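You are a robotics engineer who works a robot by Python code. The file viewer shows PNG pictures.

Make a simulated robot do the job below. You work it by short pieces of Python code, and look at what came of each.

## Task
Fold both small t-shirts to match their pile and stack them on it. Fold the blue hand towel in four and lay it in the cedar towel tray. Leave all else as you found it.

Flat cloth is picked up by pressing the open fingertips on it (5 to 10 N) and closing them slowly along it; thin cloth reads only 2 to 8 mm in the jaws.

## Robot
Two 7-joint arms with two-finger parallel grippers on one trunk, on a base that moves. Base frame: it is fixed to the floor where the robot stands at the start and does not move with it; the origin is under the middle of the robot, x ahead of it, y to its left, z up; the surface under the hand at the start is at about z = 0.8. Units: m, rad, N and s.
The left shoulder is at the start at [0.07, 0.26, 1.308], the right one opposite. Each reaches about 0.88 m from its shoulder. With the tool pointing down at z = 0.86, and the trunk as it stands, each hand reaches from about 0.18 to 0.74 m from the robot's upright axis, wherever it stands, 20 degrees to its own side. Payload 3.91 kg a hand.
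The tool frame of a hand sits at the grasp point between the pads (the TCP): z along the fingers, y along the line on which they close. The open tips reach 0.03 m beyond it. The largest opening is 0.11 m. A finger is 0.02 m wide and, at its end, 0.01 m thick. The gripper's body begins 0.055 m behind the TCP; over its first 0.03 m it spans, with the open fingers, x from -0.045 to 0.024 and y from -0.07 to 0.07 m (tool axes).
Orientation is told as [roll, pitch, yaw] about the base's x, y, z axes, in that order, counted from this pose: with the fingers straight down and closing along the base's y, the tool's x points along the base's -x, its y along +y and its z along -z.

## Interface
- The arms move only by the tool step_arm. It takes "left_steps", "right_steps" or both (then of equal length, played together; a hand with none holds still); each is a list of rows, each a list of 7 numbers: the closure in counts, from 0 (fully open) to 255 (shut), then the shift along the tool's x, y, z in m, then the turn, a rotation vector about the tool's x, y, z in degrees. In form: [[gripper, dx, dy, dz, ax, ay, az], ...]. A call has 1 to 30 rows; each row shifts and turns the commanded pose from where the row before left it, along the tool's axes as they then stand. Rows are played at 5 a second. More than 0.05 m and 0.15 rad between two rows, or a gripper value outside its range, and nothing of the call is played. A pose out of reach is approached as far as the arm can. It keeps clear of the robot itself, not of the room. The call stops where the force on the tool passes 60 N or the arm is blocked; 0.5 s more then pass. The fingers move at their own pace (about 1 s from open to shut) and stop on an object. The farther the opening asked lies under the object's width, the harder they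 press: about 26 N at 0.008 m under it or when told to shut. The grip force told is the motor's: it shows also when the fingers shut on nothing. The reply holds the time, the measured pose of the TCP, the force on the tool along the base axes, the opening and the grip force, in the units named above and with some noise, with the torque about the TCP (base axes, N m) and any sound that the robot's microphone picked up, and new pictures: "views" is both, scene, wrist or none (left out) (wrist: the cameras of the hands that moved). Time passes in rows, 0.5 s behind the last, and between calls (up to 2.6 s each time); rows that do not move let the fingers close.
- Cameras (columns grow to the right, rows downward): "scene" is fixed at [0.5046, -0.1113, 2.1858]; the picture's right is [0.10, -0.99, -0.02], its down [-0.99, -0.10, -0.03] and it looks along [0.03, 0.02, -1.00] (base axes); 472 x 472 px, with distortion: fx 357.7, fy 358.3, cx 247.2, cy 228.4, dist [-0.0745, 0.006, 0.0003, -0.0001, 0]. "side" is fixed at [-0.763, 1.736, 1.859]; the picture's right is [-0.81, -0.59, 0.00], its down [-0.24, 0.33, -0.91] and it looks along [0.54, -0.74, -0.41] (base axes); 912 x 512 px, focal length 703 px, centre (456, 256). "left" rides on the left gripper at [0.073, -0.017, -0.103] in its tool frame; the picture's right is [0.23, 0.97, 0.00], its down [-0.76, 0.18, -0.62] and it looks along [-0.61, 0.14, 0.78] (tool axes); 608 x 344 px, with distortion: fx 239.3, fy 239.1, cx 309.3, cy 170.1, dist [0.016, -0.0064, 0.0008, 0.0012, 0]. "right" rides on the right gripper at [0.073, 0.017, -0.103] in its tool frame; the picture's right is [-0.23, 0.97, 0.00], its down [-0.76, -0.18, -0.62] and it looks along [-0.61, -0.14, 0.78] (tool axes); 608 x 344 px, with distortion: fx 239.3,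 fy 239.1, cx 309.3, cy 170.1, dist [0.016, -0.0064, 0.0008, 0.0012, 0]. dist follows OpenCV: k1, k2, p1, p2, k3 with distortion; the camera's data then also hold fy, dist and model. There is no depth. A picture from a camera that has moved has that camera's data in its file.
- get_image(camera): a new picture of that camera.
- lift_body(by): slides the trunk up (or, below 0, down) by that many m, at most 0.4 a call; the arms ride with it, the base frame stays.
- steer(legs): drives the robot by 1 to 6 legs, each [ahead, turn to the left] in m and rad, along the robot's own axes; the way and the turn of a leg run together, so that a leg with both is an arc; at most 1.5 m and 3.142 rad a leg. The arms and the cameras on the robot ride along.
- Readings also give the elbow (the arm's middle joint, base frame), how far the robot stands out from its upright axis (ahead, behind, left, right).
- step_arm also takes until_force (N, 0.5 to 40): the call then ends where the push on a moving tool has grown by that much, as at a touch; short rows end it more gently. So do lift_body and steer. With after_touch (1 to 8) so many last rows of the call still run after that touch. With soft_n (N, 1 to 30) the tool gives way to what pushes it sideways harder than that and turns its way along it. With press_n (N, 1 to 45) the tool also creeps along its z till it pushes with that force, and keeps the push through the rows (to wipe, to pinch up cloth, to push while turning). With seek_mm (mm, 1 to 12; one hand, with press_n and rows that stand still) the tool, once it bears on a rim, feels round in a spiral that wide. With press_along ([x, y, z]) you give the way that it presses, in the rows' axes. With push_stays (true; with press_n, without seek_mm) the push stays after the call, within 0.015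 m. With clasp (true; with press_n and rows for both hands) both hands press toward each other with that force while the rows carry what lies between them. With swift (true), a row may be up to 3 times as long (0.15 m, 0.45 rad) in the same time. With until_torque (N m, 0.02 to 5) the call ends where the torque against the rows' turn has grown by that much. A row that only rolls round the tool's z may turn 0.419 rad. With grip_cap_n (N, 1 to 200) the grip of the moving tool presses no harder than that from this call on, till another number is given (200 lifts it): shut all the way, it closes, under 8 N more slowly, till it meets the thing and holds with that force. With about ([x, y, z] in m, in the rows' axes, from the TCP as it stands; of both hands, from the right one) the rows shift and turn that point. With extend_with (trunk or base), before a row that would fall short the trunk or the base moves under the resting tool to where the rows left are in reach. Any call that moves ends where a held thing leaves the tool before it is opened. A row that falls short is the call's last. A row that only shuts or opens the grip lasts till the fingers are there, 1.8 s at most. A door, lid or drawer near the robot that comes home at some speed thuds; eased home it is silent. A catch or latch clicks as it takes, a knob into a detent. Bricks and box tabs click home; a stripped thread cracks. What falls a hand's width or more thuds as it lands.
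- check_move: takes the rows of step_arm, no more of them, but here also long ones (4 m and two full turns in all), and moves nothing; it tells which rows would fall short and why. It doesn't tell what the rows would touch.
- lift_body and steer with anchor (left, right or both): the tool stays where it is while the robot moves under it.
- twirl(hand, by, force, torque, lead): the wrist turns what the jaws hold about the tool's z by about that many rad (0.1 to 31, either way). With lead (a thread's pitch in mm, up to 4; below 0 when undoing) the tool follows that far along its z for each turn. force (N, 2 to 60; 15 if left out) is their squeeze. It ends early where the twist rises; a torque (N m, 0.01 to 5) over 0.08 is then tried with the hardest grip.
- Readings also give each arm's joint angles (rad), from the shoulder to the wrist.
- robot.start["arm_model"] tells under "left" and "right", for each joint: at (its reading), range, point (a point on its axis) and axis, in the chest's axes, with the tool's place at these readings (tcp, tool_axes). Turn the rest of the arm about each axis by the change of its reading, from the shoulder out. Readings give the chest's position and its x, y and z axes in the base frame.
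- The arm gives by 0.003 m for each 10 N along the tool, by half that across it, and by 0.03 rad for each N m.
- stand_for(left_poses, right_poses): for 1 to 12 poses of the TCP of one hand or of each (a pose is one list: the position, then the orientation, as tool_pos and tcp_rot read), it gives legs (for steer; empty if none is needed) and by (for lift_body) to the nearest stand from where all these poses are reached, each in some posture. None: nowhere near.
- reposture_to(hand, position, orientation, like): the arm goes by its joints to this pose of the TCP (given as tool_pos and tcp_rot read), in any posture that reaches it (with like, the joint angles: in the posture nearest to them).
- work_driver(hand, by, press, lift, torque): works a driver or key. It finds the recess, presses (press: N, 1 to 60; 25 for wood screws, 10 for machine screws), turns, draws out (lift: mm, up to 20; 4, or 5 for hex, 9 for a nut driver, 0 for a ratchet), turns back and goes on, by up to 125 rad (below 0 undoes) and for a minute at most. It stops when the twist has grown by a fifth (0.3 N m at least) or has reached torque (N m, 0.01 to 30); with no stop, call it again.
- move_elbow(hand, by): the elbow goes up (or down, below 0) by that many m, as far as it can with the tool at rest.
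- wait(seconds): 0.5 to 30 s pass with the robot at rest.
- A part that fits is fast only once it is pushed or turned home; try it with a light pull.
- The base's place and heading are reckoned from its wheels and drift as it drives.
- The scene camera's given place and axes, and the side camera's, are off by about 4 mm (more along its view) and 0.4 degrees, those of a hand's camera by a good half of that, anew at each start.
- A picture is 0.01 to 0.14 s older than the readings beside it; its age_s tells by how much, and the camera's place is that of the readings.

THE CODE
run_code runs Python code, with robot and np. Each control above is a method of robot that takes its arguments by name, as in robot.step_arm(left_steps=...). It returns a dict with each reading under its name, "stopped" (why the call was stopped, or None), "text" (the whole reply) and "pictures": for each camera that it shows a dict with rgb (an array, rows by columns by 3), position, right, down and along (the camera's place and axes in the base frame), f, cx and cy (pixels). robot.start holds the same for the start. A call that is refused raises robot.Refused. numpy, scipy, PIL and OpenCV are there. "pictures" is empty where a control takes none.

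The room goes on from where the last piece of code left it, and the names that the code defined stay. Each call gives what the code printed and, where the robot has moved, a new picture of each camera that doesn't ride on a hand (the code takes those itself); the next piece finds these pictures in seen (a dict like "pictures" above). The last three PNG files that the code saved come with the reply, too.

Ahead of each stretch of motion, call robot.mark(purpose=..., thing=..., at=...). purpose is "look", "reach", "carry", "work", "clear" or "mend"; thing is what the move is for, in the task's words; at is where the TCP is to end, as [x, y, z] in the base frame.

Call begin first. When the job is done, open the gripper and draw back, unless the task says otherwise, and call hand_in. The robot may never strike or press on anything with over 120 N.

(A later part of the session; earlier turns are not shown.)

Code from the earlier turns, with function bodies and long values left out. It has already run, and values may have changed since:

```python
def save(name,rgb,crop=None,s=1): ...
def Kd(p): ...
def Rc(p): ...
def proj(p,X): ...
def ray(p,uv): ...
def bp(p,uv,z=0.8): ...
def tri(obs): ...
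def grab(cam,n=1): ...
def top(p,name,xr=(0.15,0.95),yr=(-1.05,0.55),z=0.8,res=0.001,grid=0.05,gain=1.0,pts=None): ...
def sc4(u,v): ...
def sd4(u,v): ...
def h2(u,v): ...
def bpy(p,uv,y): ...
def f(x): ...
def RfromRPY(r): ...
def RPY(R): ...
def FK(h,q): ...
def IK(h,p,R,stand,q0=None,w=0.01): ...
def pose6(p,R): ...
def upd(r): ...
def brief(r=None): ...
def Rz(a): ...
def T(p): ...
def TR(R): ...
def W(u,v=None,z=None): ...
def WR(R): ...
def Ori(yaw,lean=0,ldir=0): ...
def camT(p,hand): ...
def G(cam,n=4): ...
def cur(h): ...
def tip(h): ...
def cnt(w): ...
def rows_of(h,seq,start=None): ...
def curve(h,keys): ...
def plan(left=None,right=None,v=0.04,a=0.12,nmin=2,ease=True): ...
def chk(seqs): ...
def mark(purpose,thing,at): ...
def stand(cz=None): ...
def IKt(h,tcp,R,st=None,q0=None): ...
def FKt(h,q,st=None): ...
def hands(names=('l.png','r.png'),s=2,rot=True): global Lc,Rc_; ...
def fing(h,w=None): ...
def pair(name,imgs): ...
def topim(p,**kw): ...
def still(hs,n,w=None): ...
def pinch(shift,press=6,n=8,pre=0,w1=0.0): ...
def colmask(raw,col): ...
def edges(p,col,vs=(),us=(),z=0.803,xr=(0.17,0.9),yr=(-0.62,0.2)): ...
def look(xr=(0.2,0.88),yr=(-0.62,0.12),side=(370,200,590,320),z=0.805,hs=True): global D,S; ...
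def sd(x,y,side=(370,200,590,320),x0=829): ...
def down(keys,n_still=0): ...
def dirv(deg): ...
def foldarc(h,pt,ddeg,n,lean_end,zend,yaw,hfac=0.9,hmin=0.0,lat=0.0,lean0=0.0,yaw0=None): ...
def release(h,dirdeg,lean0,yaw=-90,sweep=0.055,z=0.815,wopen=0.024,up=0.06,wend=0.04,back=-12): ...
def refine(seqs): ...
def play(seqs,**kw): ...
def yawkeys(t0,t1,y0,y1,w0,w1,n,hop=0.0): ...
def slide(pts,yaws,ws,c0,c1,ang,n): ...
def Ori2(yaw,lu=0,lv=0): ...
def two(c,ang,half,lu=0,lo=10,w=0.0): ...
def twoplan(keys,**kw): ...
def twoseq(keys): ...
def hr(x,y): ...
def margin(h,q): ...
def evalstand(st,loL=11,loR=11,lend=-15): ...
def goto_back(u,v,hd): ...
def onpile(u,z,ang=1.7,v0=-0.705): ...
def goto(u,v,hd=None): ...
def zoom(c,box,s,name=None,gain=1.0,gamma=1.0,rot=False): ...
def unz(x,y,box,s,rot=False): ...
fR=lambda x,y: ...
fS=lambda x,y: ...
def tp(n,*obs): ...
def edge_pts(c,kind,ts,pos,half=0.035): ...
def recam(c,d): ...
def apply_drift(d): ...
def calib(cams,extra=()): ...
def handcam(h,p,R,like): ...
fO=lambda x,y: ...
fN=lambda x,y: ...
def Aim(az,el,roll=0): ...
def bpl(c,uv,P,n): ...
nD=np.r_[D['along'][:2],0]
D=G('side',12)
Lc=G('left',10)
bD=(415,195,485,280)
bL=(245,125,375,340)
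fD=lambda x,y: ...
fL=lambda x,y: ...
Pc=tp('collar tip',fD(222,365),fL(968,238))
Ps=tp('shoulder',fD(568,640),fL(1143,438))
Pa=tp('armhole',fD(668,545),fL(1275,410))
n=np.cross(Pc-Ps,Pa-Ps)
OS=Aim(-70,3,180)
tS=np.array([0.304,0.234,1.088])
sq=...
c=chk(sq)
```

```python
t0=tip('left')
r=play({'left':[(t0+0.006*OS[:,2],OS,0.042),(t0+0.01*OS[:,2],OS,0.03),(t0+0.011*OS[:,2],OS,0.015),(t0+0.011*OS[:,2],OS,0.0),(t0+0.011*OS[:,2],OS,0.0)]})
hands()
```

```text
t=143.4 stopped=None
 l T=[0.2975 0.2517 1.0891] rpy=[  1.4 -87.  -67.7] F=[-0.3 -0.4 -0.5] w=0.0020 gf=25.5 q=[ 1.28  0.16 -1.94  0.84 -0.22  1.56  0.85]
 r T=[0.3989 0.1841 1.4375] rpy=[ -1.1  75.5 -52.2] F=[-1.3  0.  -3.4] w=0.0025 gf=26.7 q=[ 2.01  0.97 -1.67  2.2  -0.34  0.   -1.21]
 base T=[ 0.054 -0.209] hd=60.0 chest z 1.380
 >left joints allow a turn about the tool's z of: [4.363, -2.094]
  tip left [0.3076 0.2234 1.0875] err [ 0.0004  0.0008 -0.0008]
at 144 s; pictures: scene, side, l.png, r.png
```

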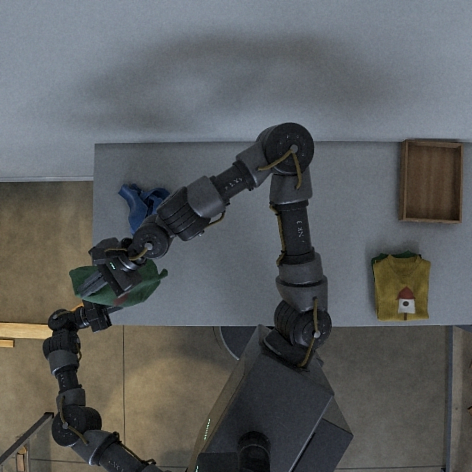

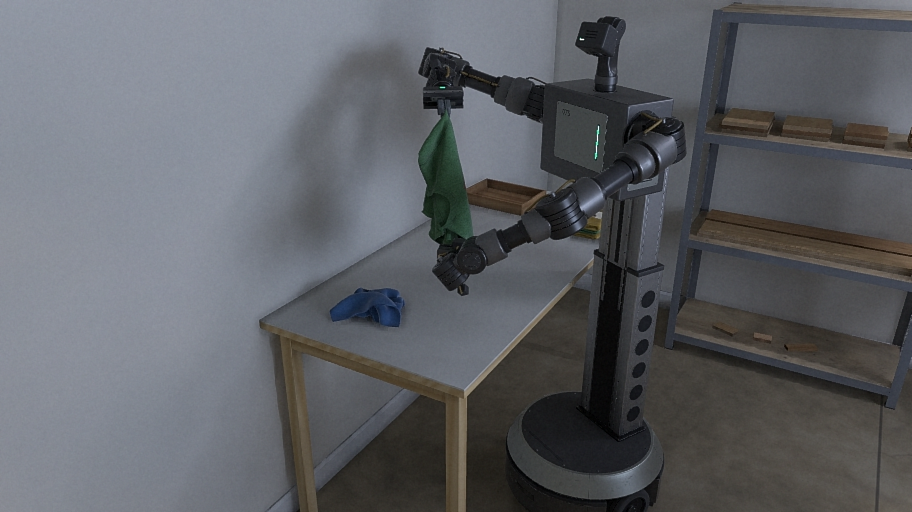

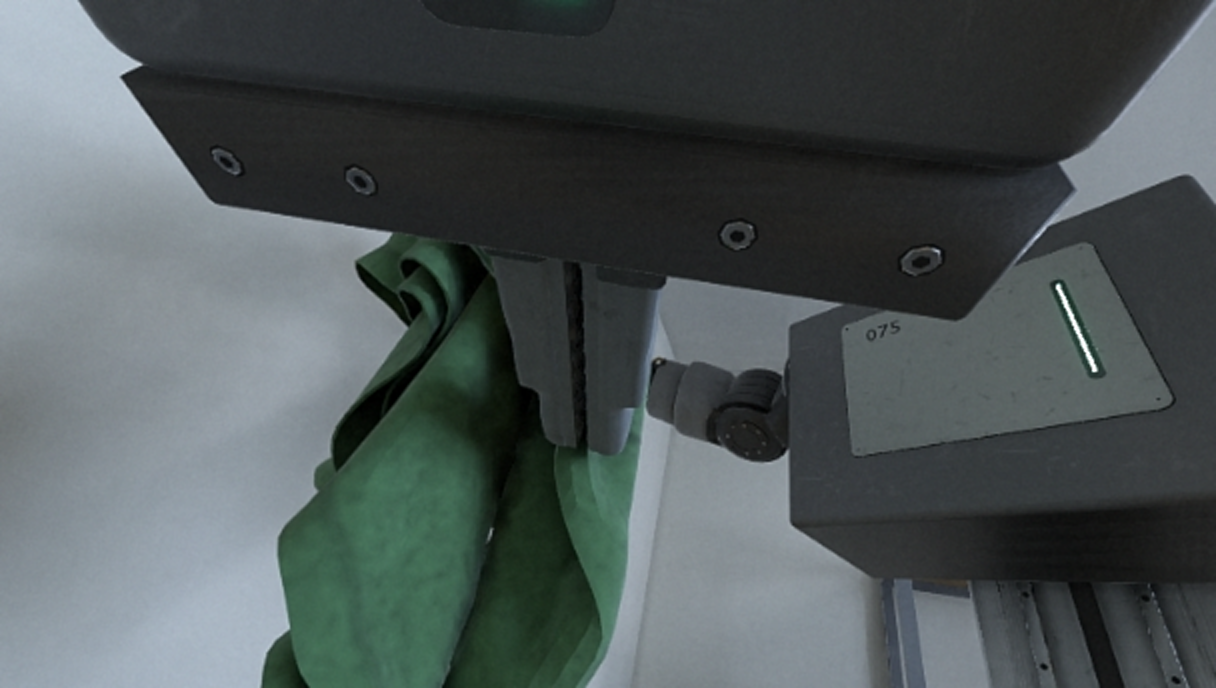

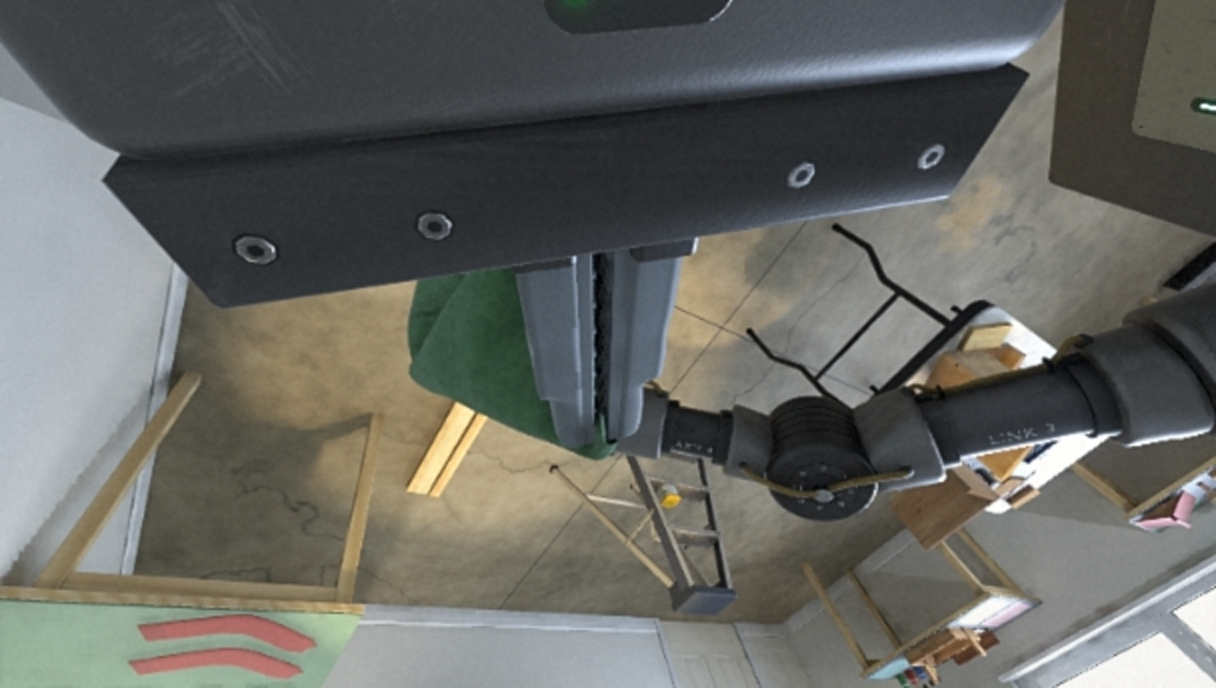

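```python
def RB(x,y,z,st=None):
    st=st or stand(); return Rz(np.radians(st[2]))@np.array([x,y,z])+np.array([st[0],st[1],0])
hd=stand()[2]
def toRB(p):
    st=stand(); return Rz(-np.radians(st[2]))@(np.array(p)-np.array([st[0],st[1],0]))
print(toRB(tip('left')),toRB(tip('right')))
kl=[(RB(0.50,0.11,1.13),Aim(hd-112,22,180),0),(RB(0.50,0.165,1.22),Aim(hd-98,50,180),0),(RB(0.49,0.17,1.32),Aim(hd-90,78,180),0)]
kr=[(RB(0.51,-0.15,1.335),Aim(hd+72,20),0),(RB(0.50,-0.165,1.285),Aim(hd+80,25),0),(RB(0.49,-0.172,1.285),Aim(hd+88,30),0)]
kl.insert(0,(RB(0.50,0.05,1.098),Aim(hd-122,11,180),0)); kr.insert(0,(RB(0.52,-0.115,1.39),Aim(hd+68,17),0))
sq=plan(left=kl,right=kr,v=0.03); print([round(float(np.linalg.norm(a[0]-b[0])),3) for a,b in zip(sq['left'],sq['right'])]); c=chk(sq)
if 'every row' in c['text']:
    mark('work','green t-shirt',kl[-1][0]+[0,0,0.03]); r=play(sq); look(xr=(0.0,0.7),yr=(-0.2,0.5),side=(370,70,590,330),z=1.28)
```

```text
[ 0.50081924 -0.01804538  1.08751734] [ 0.52261654 -0.09116221  1.42999798]
[0.348, 0.342, 0.336, 0.333, 0.331, 0.331, 0.33, 0.331, 0.333, 0.335, 0.337, 0.338, 0.34, 0.342, 0.343, 0.344]
16 rows; check: every row is in reach
t=147.4 stopped=None
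 l T=[0.1317 0.3053 1.3498] rpy=[  0.  -12.  -24.3] F=[-0.4 -0.5 -0.1] w=0.0020 gf=25.4 q=[ 2.37  0.51 -2.03  1.86 -1.09  0.69  1.43]
 r T=[0.4608 0.1277 1.3001] rpy=[  0.   59.8 -26.6] F=[-1.1 -0.1 -3.6] w=0.0025 gf=26.2 q=[ 1.9   1.06 -1.84  2.   -0.49  0.61 -1.76]
 base T=[ 0.054 -0.209] hd=60.0 chest z 1.380
 >left joints allow a turn about the tool's z of: [4.538, -1.571]
 >right joints allow a turn about the tool's z of: [4.712, -1.222]
  tip left [0.1372 0.3024 1.3205] err [ 0.0002 -0.0009  0.0005]
  tip right [0.4385 0.1409 1.285 ] err [0.0006 0.0001 0.    ]
at 149 s; pictures: scene, side, a.png, l.png, r.png
```

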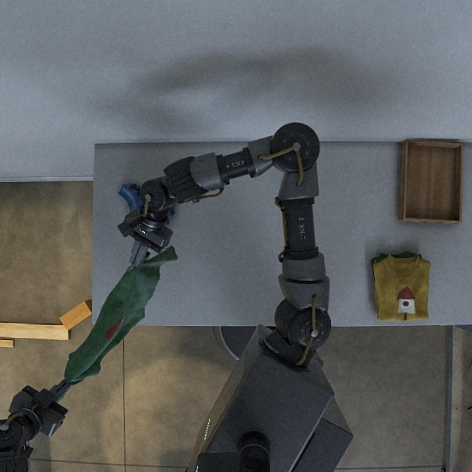

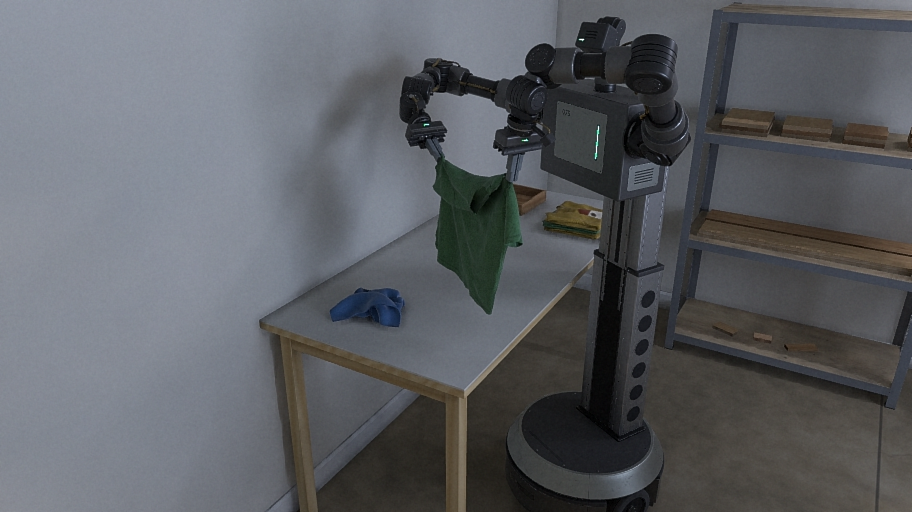

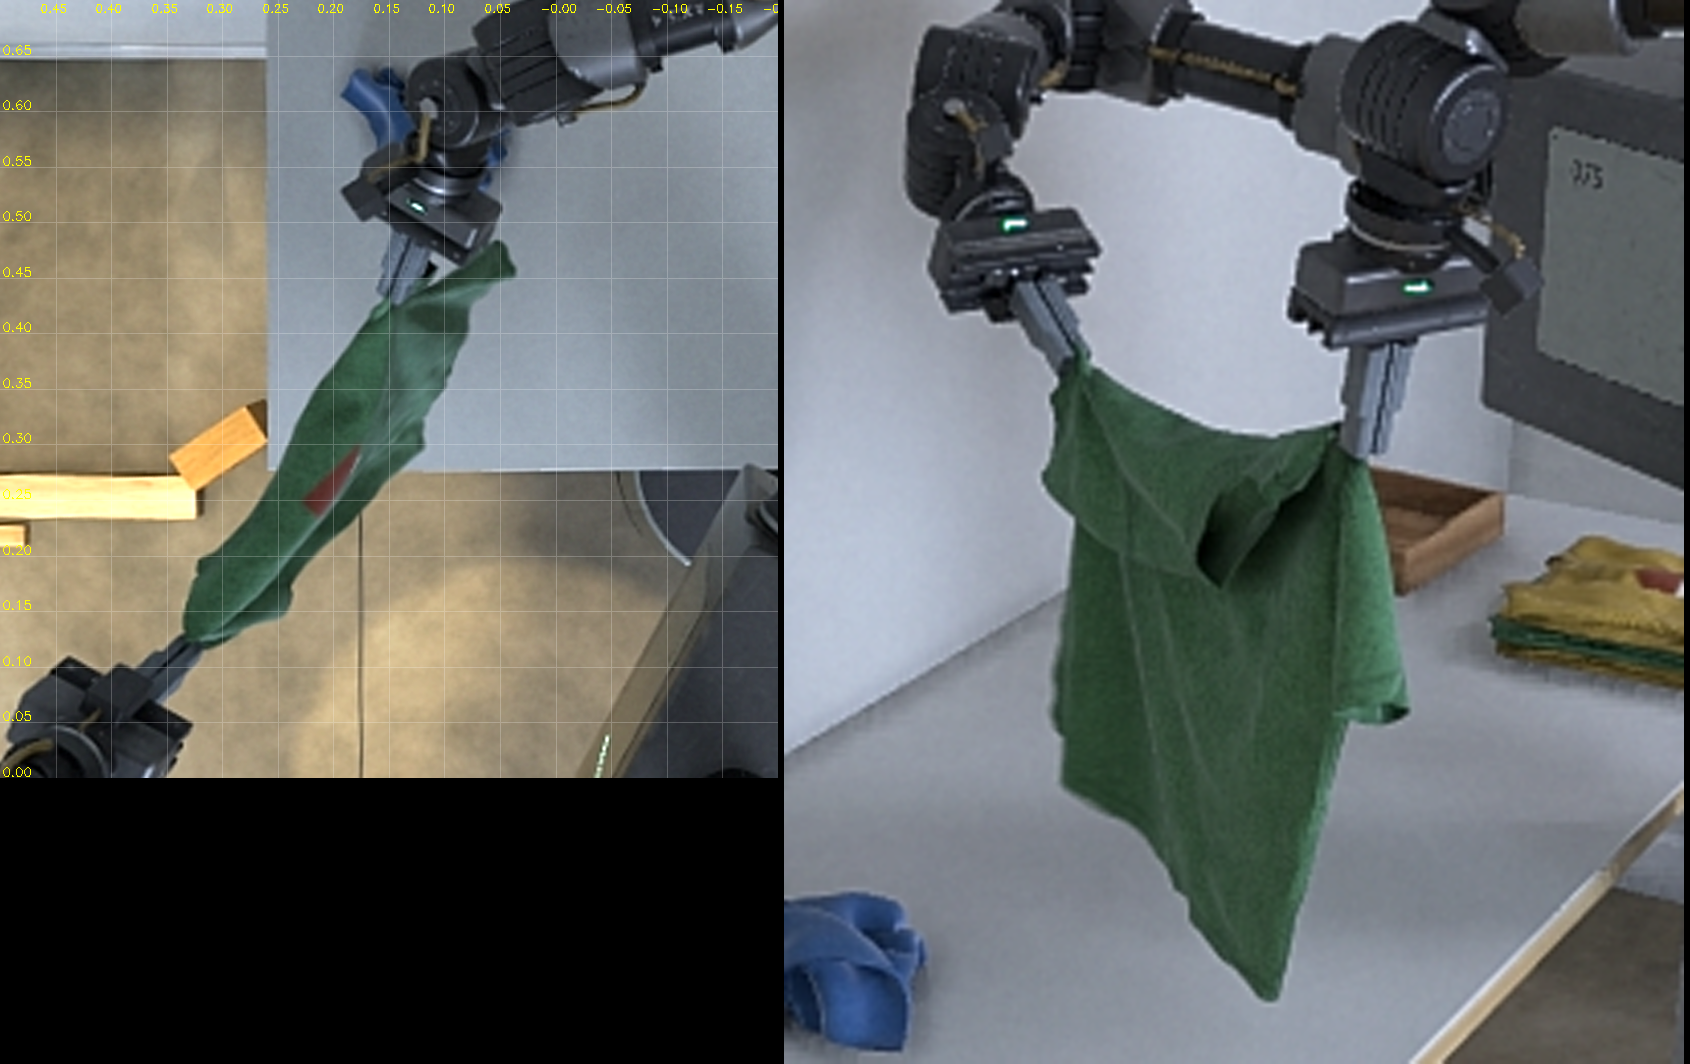

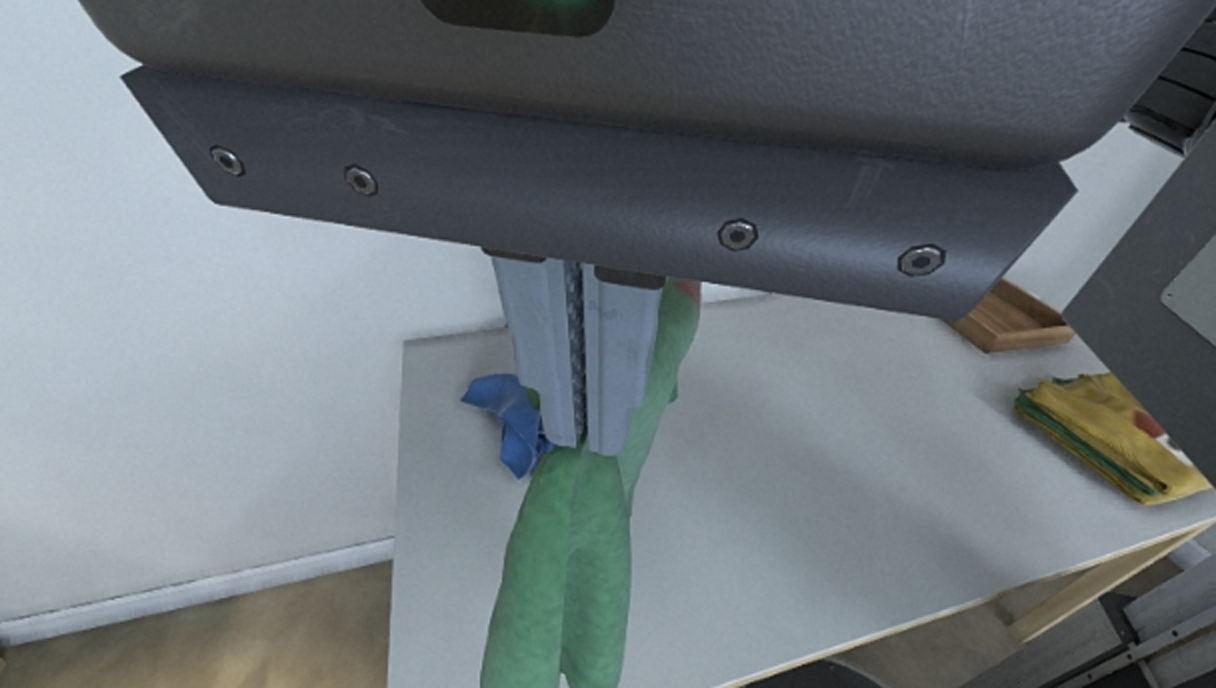

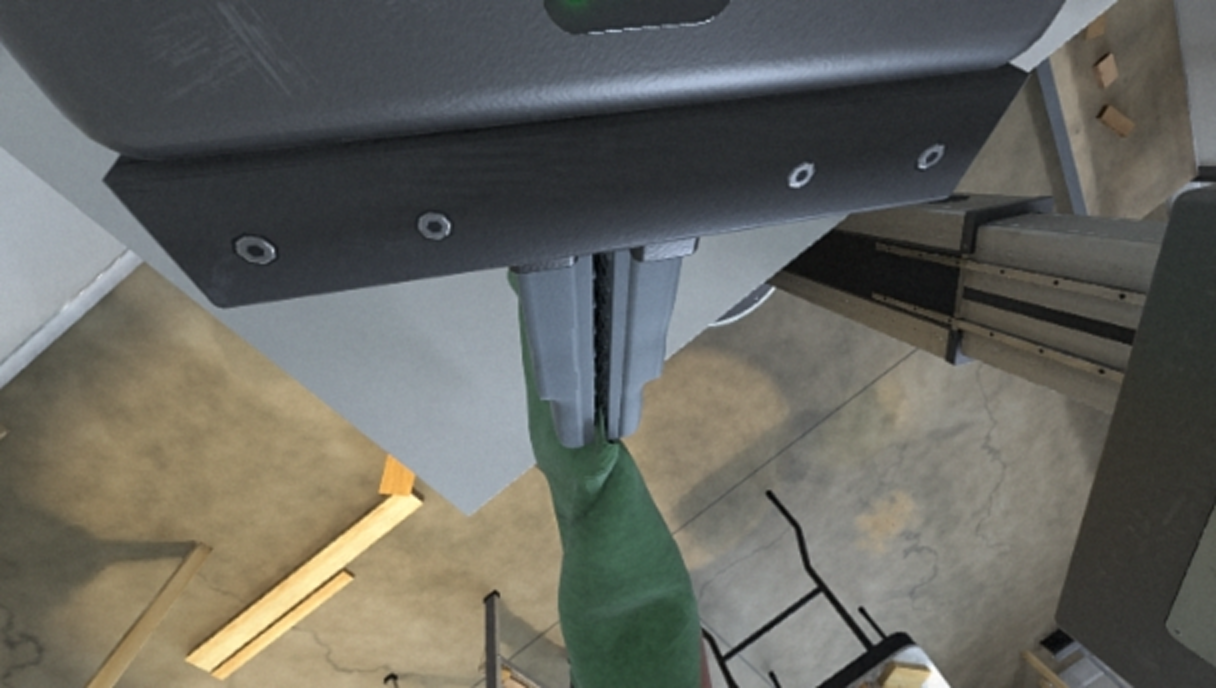

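```python
kl=[(RB(0.49,0.13,1.335),Aim(hd-90,80,180),0),(RB(0.49,0.085,1.355),Aim(hd-90,82,180),0),(RB(0.49,0.07,1.365),Aim(hd-90,84,180),0)]
kr=[(RB(0.49,-0.165,1.19),Aim(hd+88,20),0),(RB(0.49,-0.12,1.095),Aim(hd+88,10),0),(RB(0.49,-0.03,1.04),Aim(hd+88,3),0)]
sq=plan(left=kl,right=kr,v=0.03)
e=sq['right'][-1]; l=sq['left'][-1]
for y,z,w in((-0.03,1.04,0.025),(-0.035,1.04,0.05),(-0.06,1.045,0.05),(-0.10,1.06,0.05),(-0.14,1.08,0.05),(-0.17,1.095,0.05),(-0.18,1.10,0.05)):
    sq['right'].append((RB(0.49,y,z),e[1],w)); sq['left'].append(l)
print([round(float(np.linalg.norm(a[0]-b[0])),3) for a,b in zip(sq['left'],sq['right'])]); c=chk(sq)
if 'every row' in c['text']:
    mark('work','green t-shirt',RB(0.49,-0.21,1.10)); r=play(sq); look(xr=(0.0,0.7),yr=(-0.2,0.5),side=(380,100,560,340),z=1.1)
```

```text
[0.34, 0.334, 0.33, 0.329, 0.328, 0.327, 0.328, 0.33, 0.333, 0.336, 0.338, 0.339, 0.34, 0.34, 0.342, 0.345, 0.349, 0.354, 0.361, 0.364]
20 rows; check: every row is in reach
t=155.2 stopped=None
 l T=[0.2218 0.2578 1.3949] rpy=[  0.1  -6.3 -24.4] F=[-0.6 -0.5 -0.6] w=0.0020 gf=26.0 q=[ 2.42  0.19 -1.98  1.64 -1.14  0.83  1.5 ]
 r T=[0.4714 0.1224 1.1019] rpy=[  3.8  87.  -22.3] F=[-1.4 -0.7 -2.1] w=0.0497 gf=0.1 q=[ 1.15  0.99 -1.84  1.65  0.19  0.86 -2.07]
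 base T=[ 0.054 -0.209] hd=60.0 chest z 1.381
 >left joints allow a turn about the tool's z of: [4.887, -1.571]
 >right joints allow a turn about the tool's z of: [5.585, -1.222]
  tip left [0.2247 0.2563 1.3651] err [-0.0003  0.0005  0.0001]
  tip right [0.4455 0.1374 1.1003] err [0.0005 0.0005 0.0003]
at 157 s; pictures: scene, side, a.png, l.png, r.png
```

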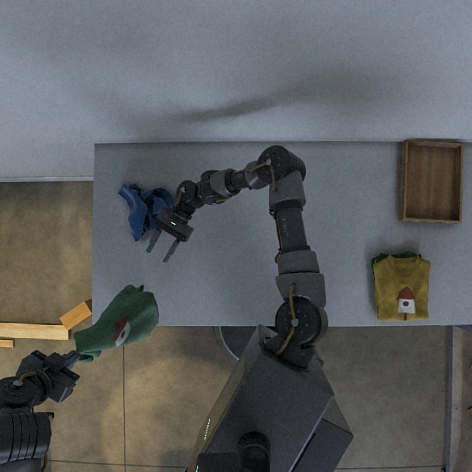

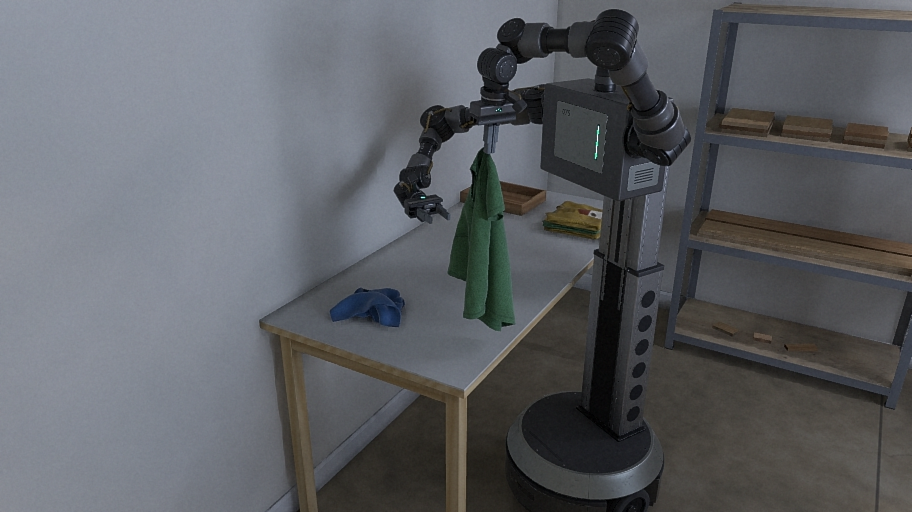

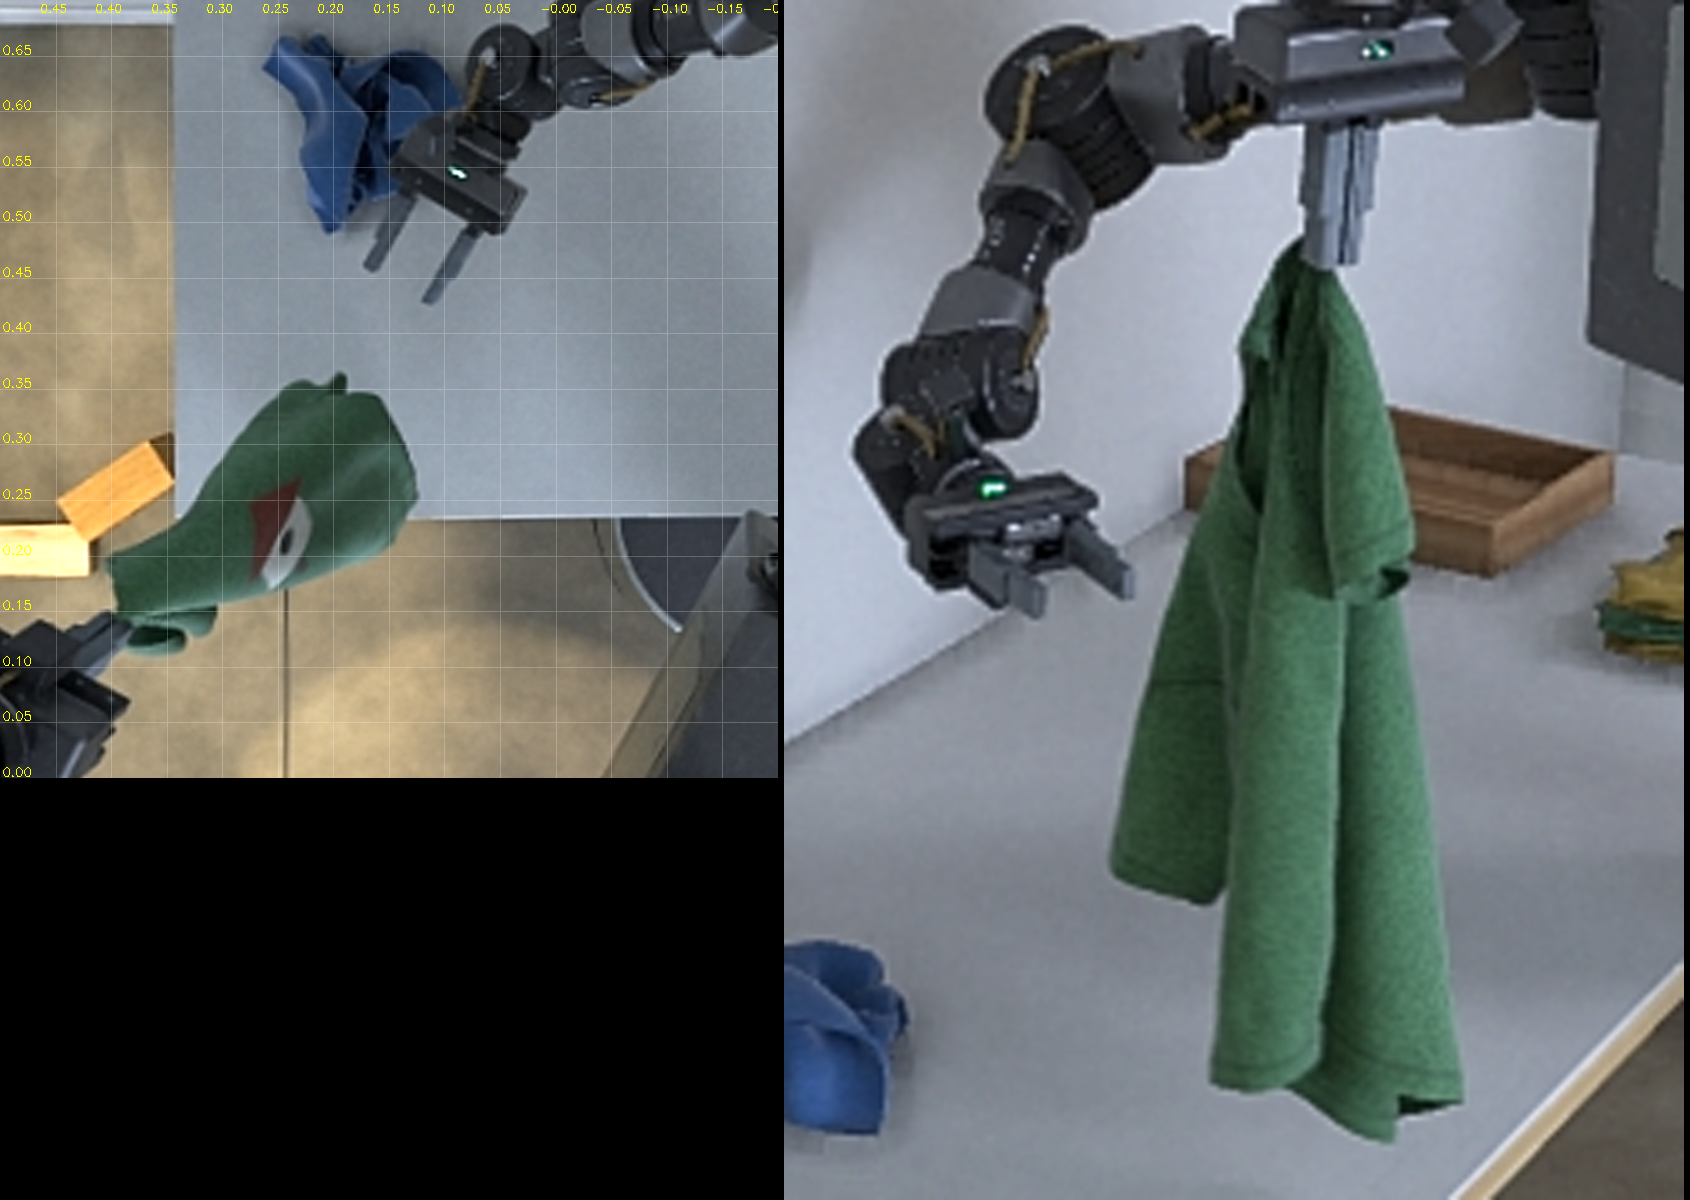

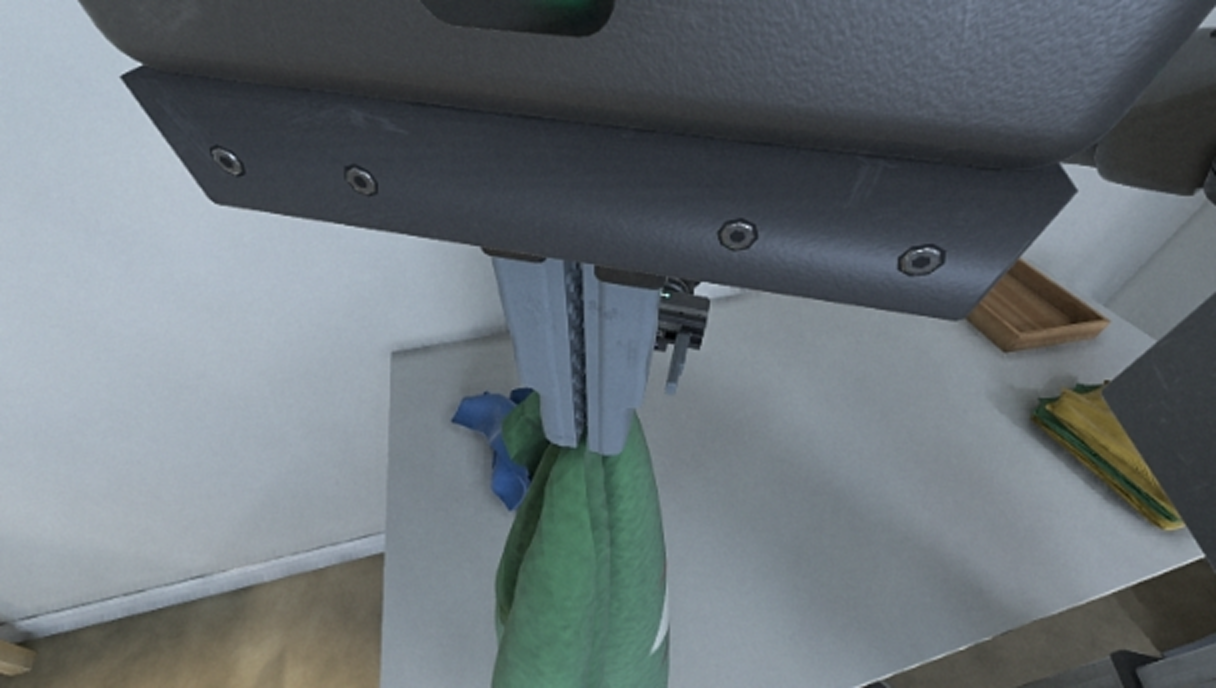

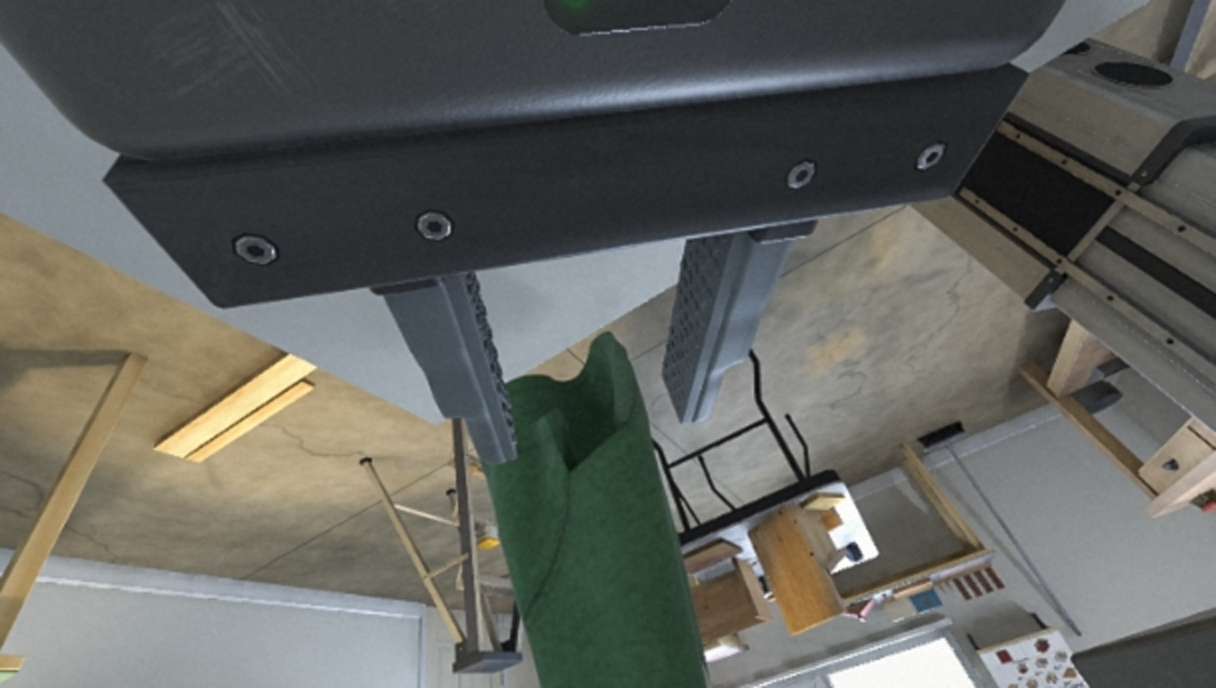

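```python
D=G('side',20); Rn=G('right',12); S=G('scene',8); bD=(435,160,520,290); bN=(225,150,375,344)
pair('a.png',[zoom(D,bD,9,gain=2.2,gamma=0.9),zoom(Rn,bN,6,gain=2.8,gamma=0.9,rot=True)[::-1,::-1]])
zoom(S,(60,275,170,375),9,'b.png',gain=2.2,gamma=0.9);
```

```text
at 159 s; pictures: a.png, b.png
```

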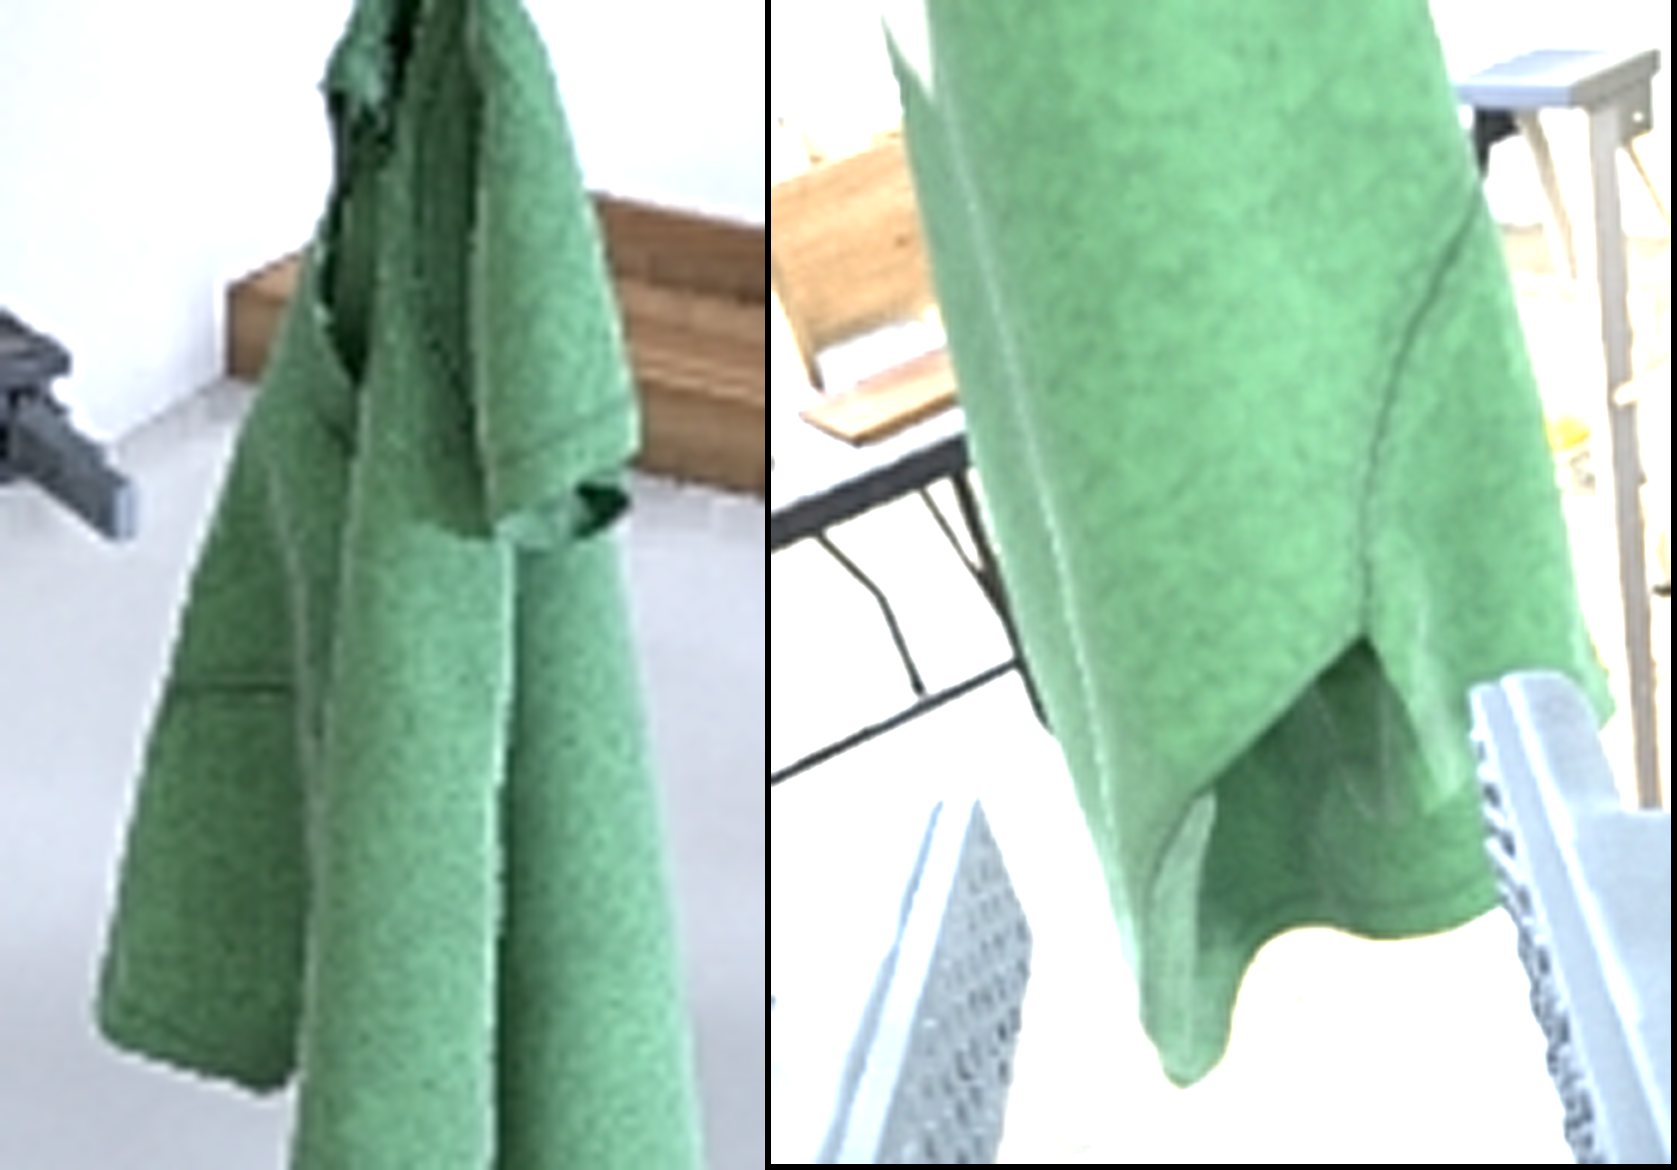

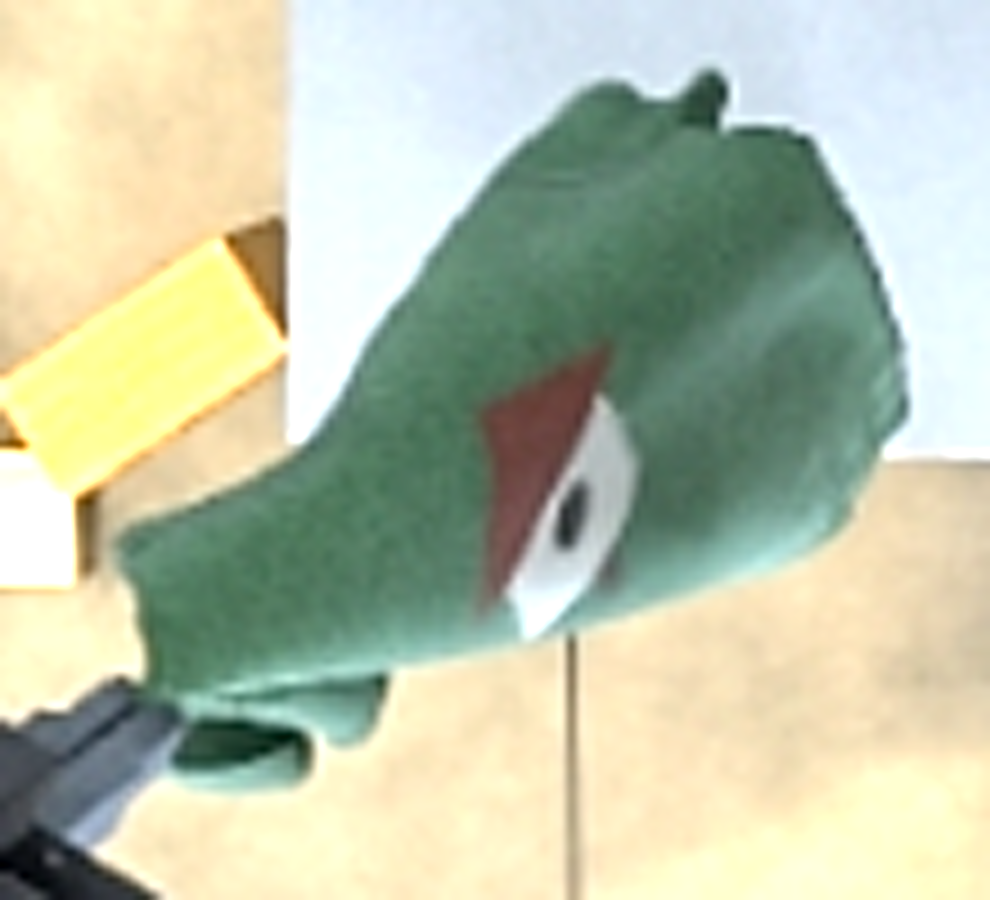

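```python
fN=lambda x,y:(Rn,unz(899-(x-771),1163-y,bN,6,True)); fS=lambda x,y:(S,unz(x,y,(60,275),9)); fD=lambda x,y:(D,unz(x,y,bD,9))
Pu=tp('underarm corner',fN(1440,808),fS(712,72)); Pa=tp('armpit',fN(1365,637),fS(715,130))
Pb=tp('cuff bend',fN(1610,722),fD(100,1030)); tp('cuff bend',fS(610,82),fD(100,1030)); tp('armhole',fN(1480,190),fD(170,688),fS(490,185))
print('top corner?',[bpl(*fD(272,1092),Pb+k*np.r_[D['along'][:2],0],nD).round(3) for k in(-0.03,0,0.03)])
print(toRB(Pu),toRB(Pa),toRB(Pb))
```

```text
underarm corner [0.352 0.222 1.012] [[0.8, -0.4], [0.3, 0.1]]
armpit [0.337 0.214 1.047] [[-3.1, 1.6], [-1.2, -0.5]]
cuff bend [0.339 0.276 1.   ] [[-0.3, -0.1], [-0.2, 0.1]]
cuff bend [0.345 0.267 0.995] [[0.2, 0.3], [-0.4, -0.0]]
armhole [0.324 0.265 1.113] [[-1.5, -1.4], [-1.3, 0.5], [0.5, 0.6]]
top corner? [array([0.278, 0.273, 0.992]), array([0.292, 0.249, 0.979]), array([0.305, 0.225, 0.965])]
[ 0.52019443 -0.05793259  1.0122878 ] [ 0.5065072  -0.04858575  1.04731597] [ 0.5618846  -0.02020836  0.99998343]
at 159 s; pictures: none, as the robot has not moved
```

```python
import inspect
print(brief())
```

```text
t=155.2 stopped=None
 l T=[0.2218 0.2578 1.3949] rpy=[  0.1  -6.3 -24.4] F=[-0.6 -0.5 -0.6] w=0.0020 gf=26.0 q=[ 2.42  0.19 -1.98  1.64 -1.14  0.83  1.5 ]
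 r T=[0.4714 0.1224 1.1019] rpy=[  3.8  87.  -22.3] F=[-1.4 -0.7 -2.1] w=0.0497 gf=0.1 q=[ 1.15  0.99 -1.84  1.65  0.19  0.86 -2.07]
 base T=[ 0.054 -0.209] hd=60.0 chest z 1.381
 >left joints allow a turn about the tool's z of: [4.887, -1.571]
 >right joints allow a turn about the tool's z of: [5.585, -1.222]
None
at 159 s; pictures: none, as the robot has not moved
```

```python
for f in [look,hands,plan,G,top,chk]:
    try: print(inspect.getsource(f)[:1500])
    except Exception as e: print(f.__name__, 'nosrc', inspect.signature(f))
look()
```

```text
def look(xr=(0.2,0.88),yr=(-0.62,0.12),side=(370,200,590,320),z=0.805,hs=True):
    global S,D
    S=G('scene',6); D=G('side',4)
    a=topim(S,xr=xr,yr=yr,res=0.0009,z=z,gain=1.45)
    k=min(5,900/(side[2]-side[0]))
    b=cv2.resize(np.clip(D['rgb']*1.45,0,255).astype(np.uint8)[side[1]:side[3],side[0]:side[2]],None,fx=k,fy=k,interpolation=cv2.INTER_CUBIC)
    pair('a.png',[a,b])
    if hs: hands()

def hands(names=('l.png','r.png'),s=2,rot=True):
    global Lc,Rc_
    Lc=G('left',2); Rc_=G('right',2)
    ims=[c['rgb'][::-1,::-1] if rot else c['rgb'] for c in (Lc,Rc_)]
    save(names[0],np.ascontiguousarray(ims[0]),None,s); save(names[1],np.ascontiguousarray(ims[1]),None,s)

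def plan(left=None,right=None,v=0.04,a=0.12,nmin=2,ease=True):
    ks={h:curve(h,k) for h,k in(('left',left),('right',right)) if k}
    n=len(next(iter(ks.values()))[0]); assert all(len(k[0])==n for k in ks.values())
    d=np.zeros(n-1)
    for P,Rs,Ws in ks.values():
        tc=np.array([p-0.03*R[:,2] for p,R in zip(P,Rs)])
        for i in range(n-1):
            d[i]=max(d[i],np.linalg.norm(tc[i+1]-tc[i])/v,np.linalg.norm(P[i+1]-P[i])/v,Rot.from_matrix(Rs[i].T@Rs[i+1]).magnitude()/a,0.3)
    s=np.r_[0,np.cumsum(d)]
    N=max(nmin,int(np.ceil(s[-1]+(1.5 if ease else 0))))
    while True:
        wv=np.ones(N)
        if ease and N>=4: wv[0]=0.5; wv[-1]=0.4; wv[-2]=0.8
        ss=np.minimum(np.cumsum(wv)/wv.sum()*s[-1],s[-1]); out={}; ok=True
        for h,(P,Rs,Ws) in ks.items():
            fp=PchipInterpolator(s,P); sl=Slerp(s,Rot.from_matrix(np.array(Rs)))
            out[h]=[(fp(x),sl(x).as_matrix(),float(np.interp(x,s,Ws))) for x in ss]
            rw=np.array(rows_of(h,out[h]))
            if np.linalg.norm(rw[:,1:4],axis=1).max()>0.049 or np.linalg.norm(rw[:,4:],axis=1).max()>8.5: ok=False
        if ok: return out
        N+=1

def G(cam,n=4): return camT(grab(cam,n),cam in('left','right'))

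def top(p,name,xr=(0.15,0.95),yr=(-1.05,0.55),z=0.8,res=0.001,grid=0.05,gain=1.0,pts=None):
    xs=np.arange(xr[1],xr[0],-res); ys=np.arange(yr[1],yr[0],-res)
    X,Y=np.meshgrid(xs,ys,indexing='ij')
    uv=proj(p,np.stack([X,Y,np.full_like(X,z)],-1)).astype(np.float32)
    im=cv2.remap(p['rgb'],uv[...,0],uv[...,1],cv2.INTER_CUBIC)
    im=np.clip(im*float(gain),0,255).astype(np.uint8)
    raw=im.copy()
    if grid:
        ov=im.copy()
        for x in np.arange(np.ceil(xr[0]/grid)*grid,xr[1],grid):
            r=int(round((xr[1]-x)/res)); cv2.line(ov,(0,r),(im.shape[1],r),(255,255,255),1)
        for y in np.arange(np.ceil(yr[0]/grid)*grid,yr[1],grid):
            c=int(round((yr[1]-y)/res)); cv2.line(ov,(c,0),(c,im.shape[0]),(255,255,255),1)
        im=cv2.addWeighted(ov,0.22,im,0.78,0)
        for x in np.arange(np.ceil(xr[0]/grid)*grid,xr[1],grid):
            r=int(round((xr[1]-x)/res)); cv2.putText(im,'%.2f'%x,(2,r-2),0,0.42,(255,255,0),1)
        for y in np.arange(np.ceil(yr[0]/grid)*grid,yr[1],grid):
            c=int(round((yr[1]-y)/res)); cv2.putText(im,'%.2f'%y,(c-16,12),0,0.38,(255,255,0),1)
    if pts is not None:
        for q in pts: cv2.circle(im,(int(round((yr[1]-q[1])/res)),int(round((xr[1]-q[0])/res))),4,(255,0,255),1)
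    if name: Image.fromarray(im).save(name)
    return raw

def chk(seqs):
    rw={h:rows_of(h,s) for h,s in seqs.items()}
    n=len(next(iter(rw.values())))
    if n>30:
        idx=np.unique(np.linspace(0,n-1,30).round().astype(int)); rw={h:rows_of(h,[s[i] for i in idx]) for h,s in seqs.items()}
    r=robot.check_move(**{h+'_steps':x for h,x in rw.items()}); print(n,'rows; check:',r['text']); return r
at 159 s; pictures: a.png, l.png, r.png
```

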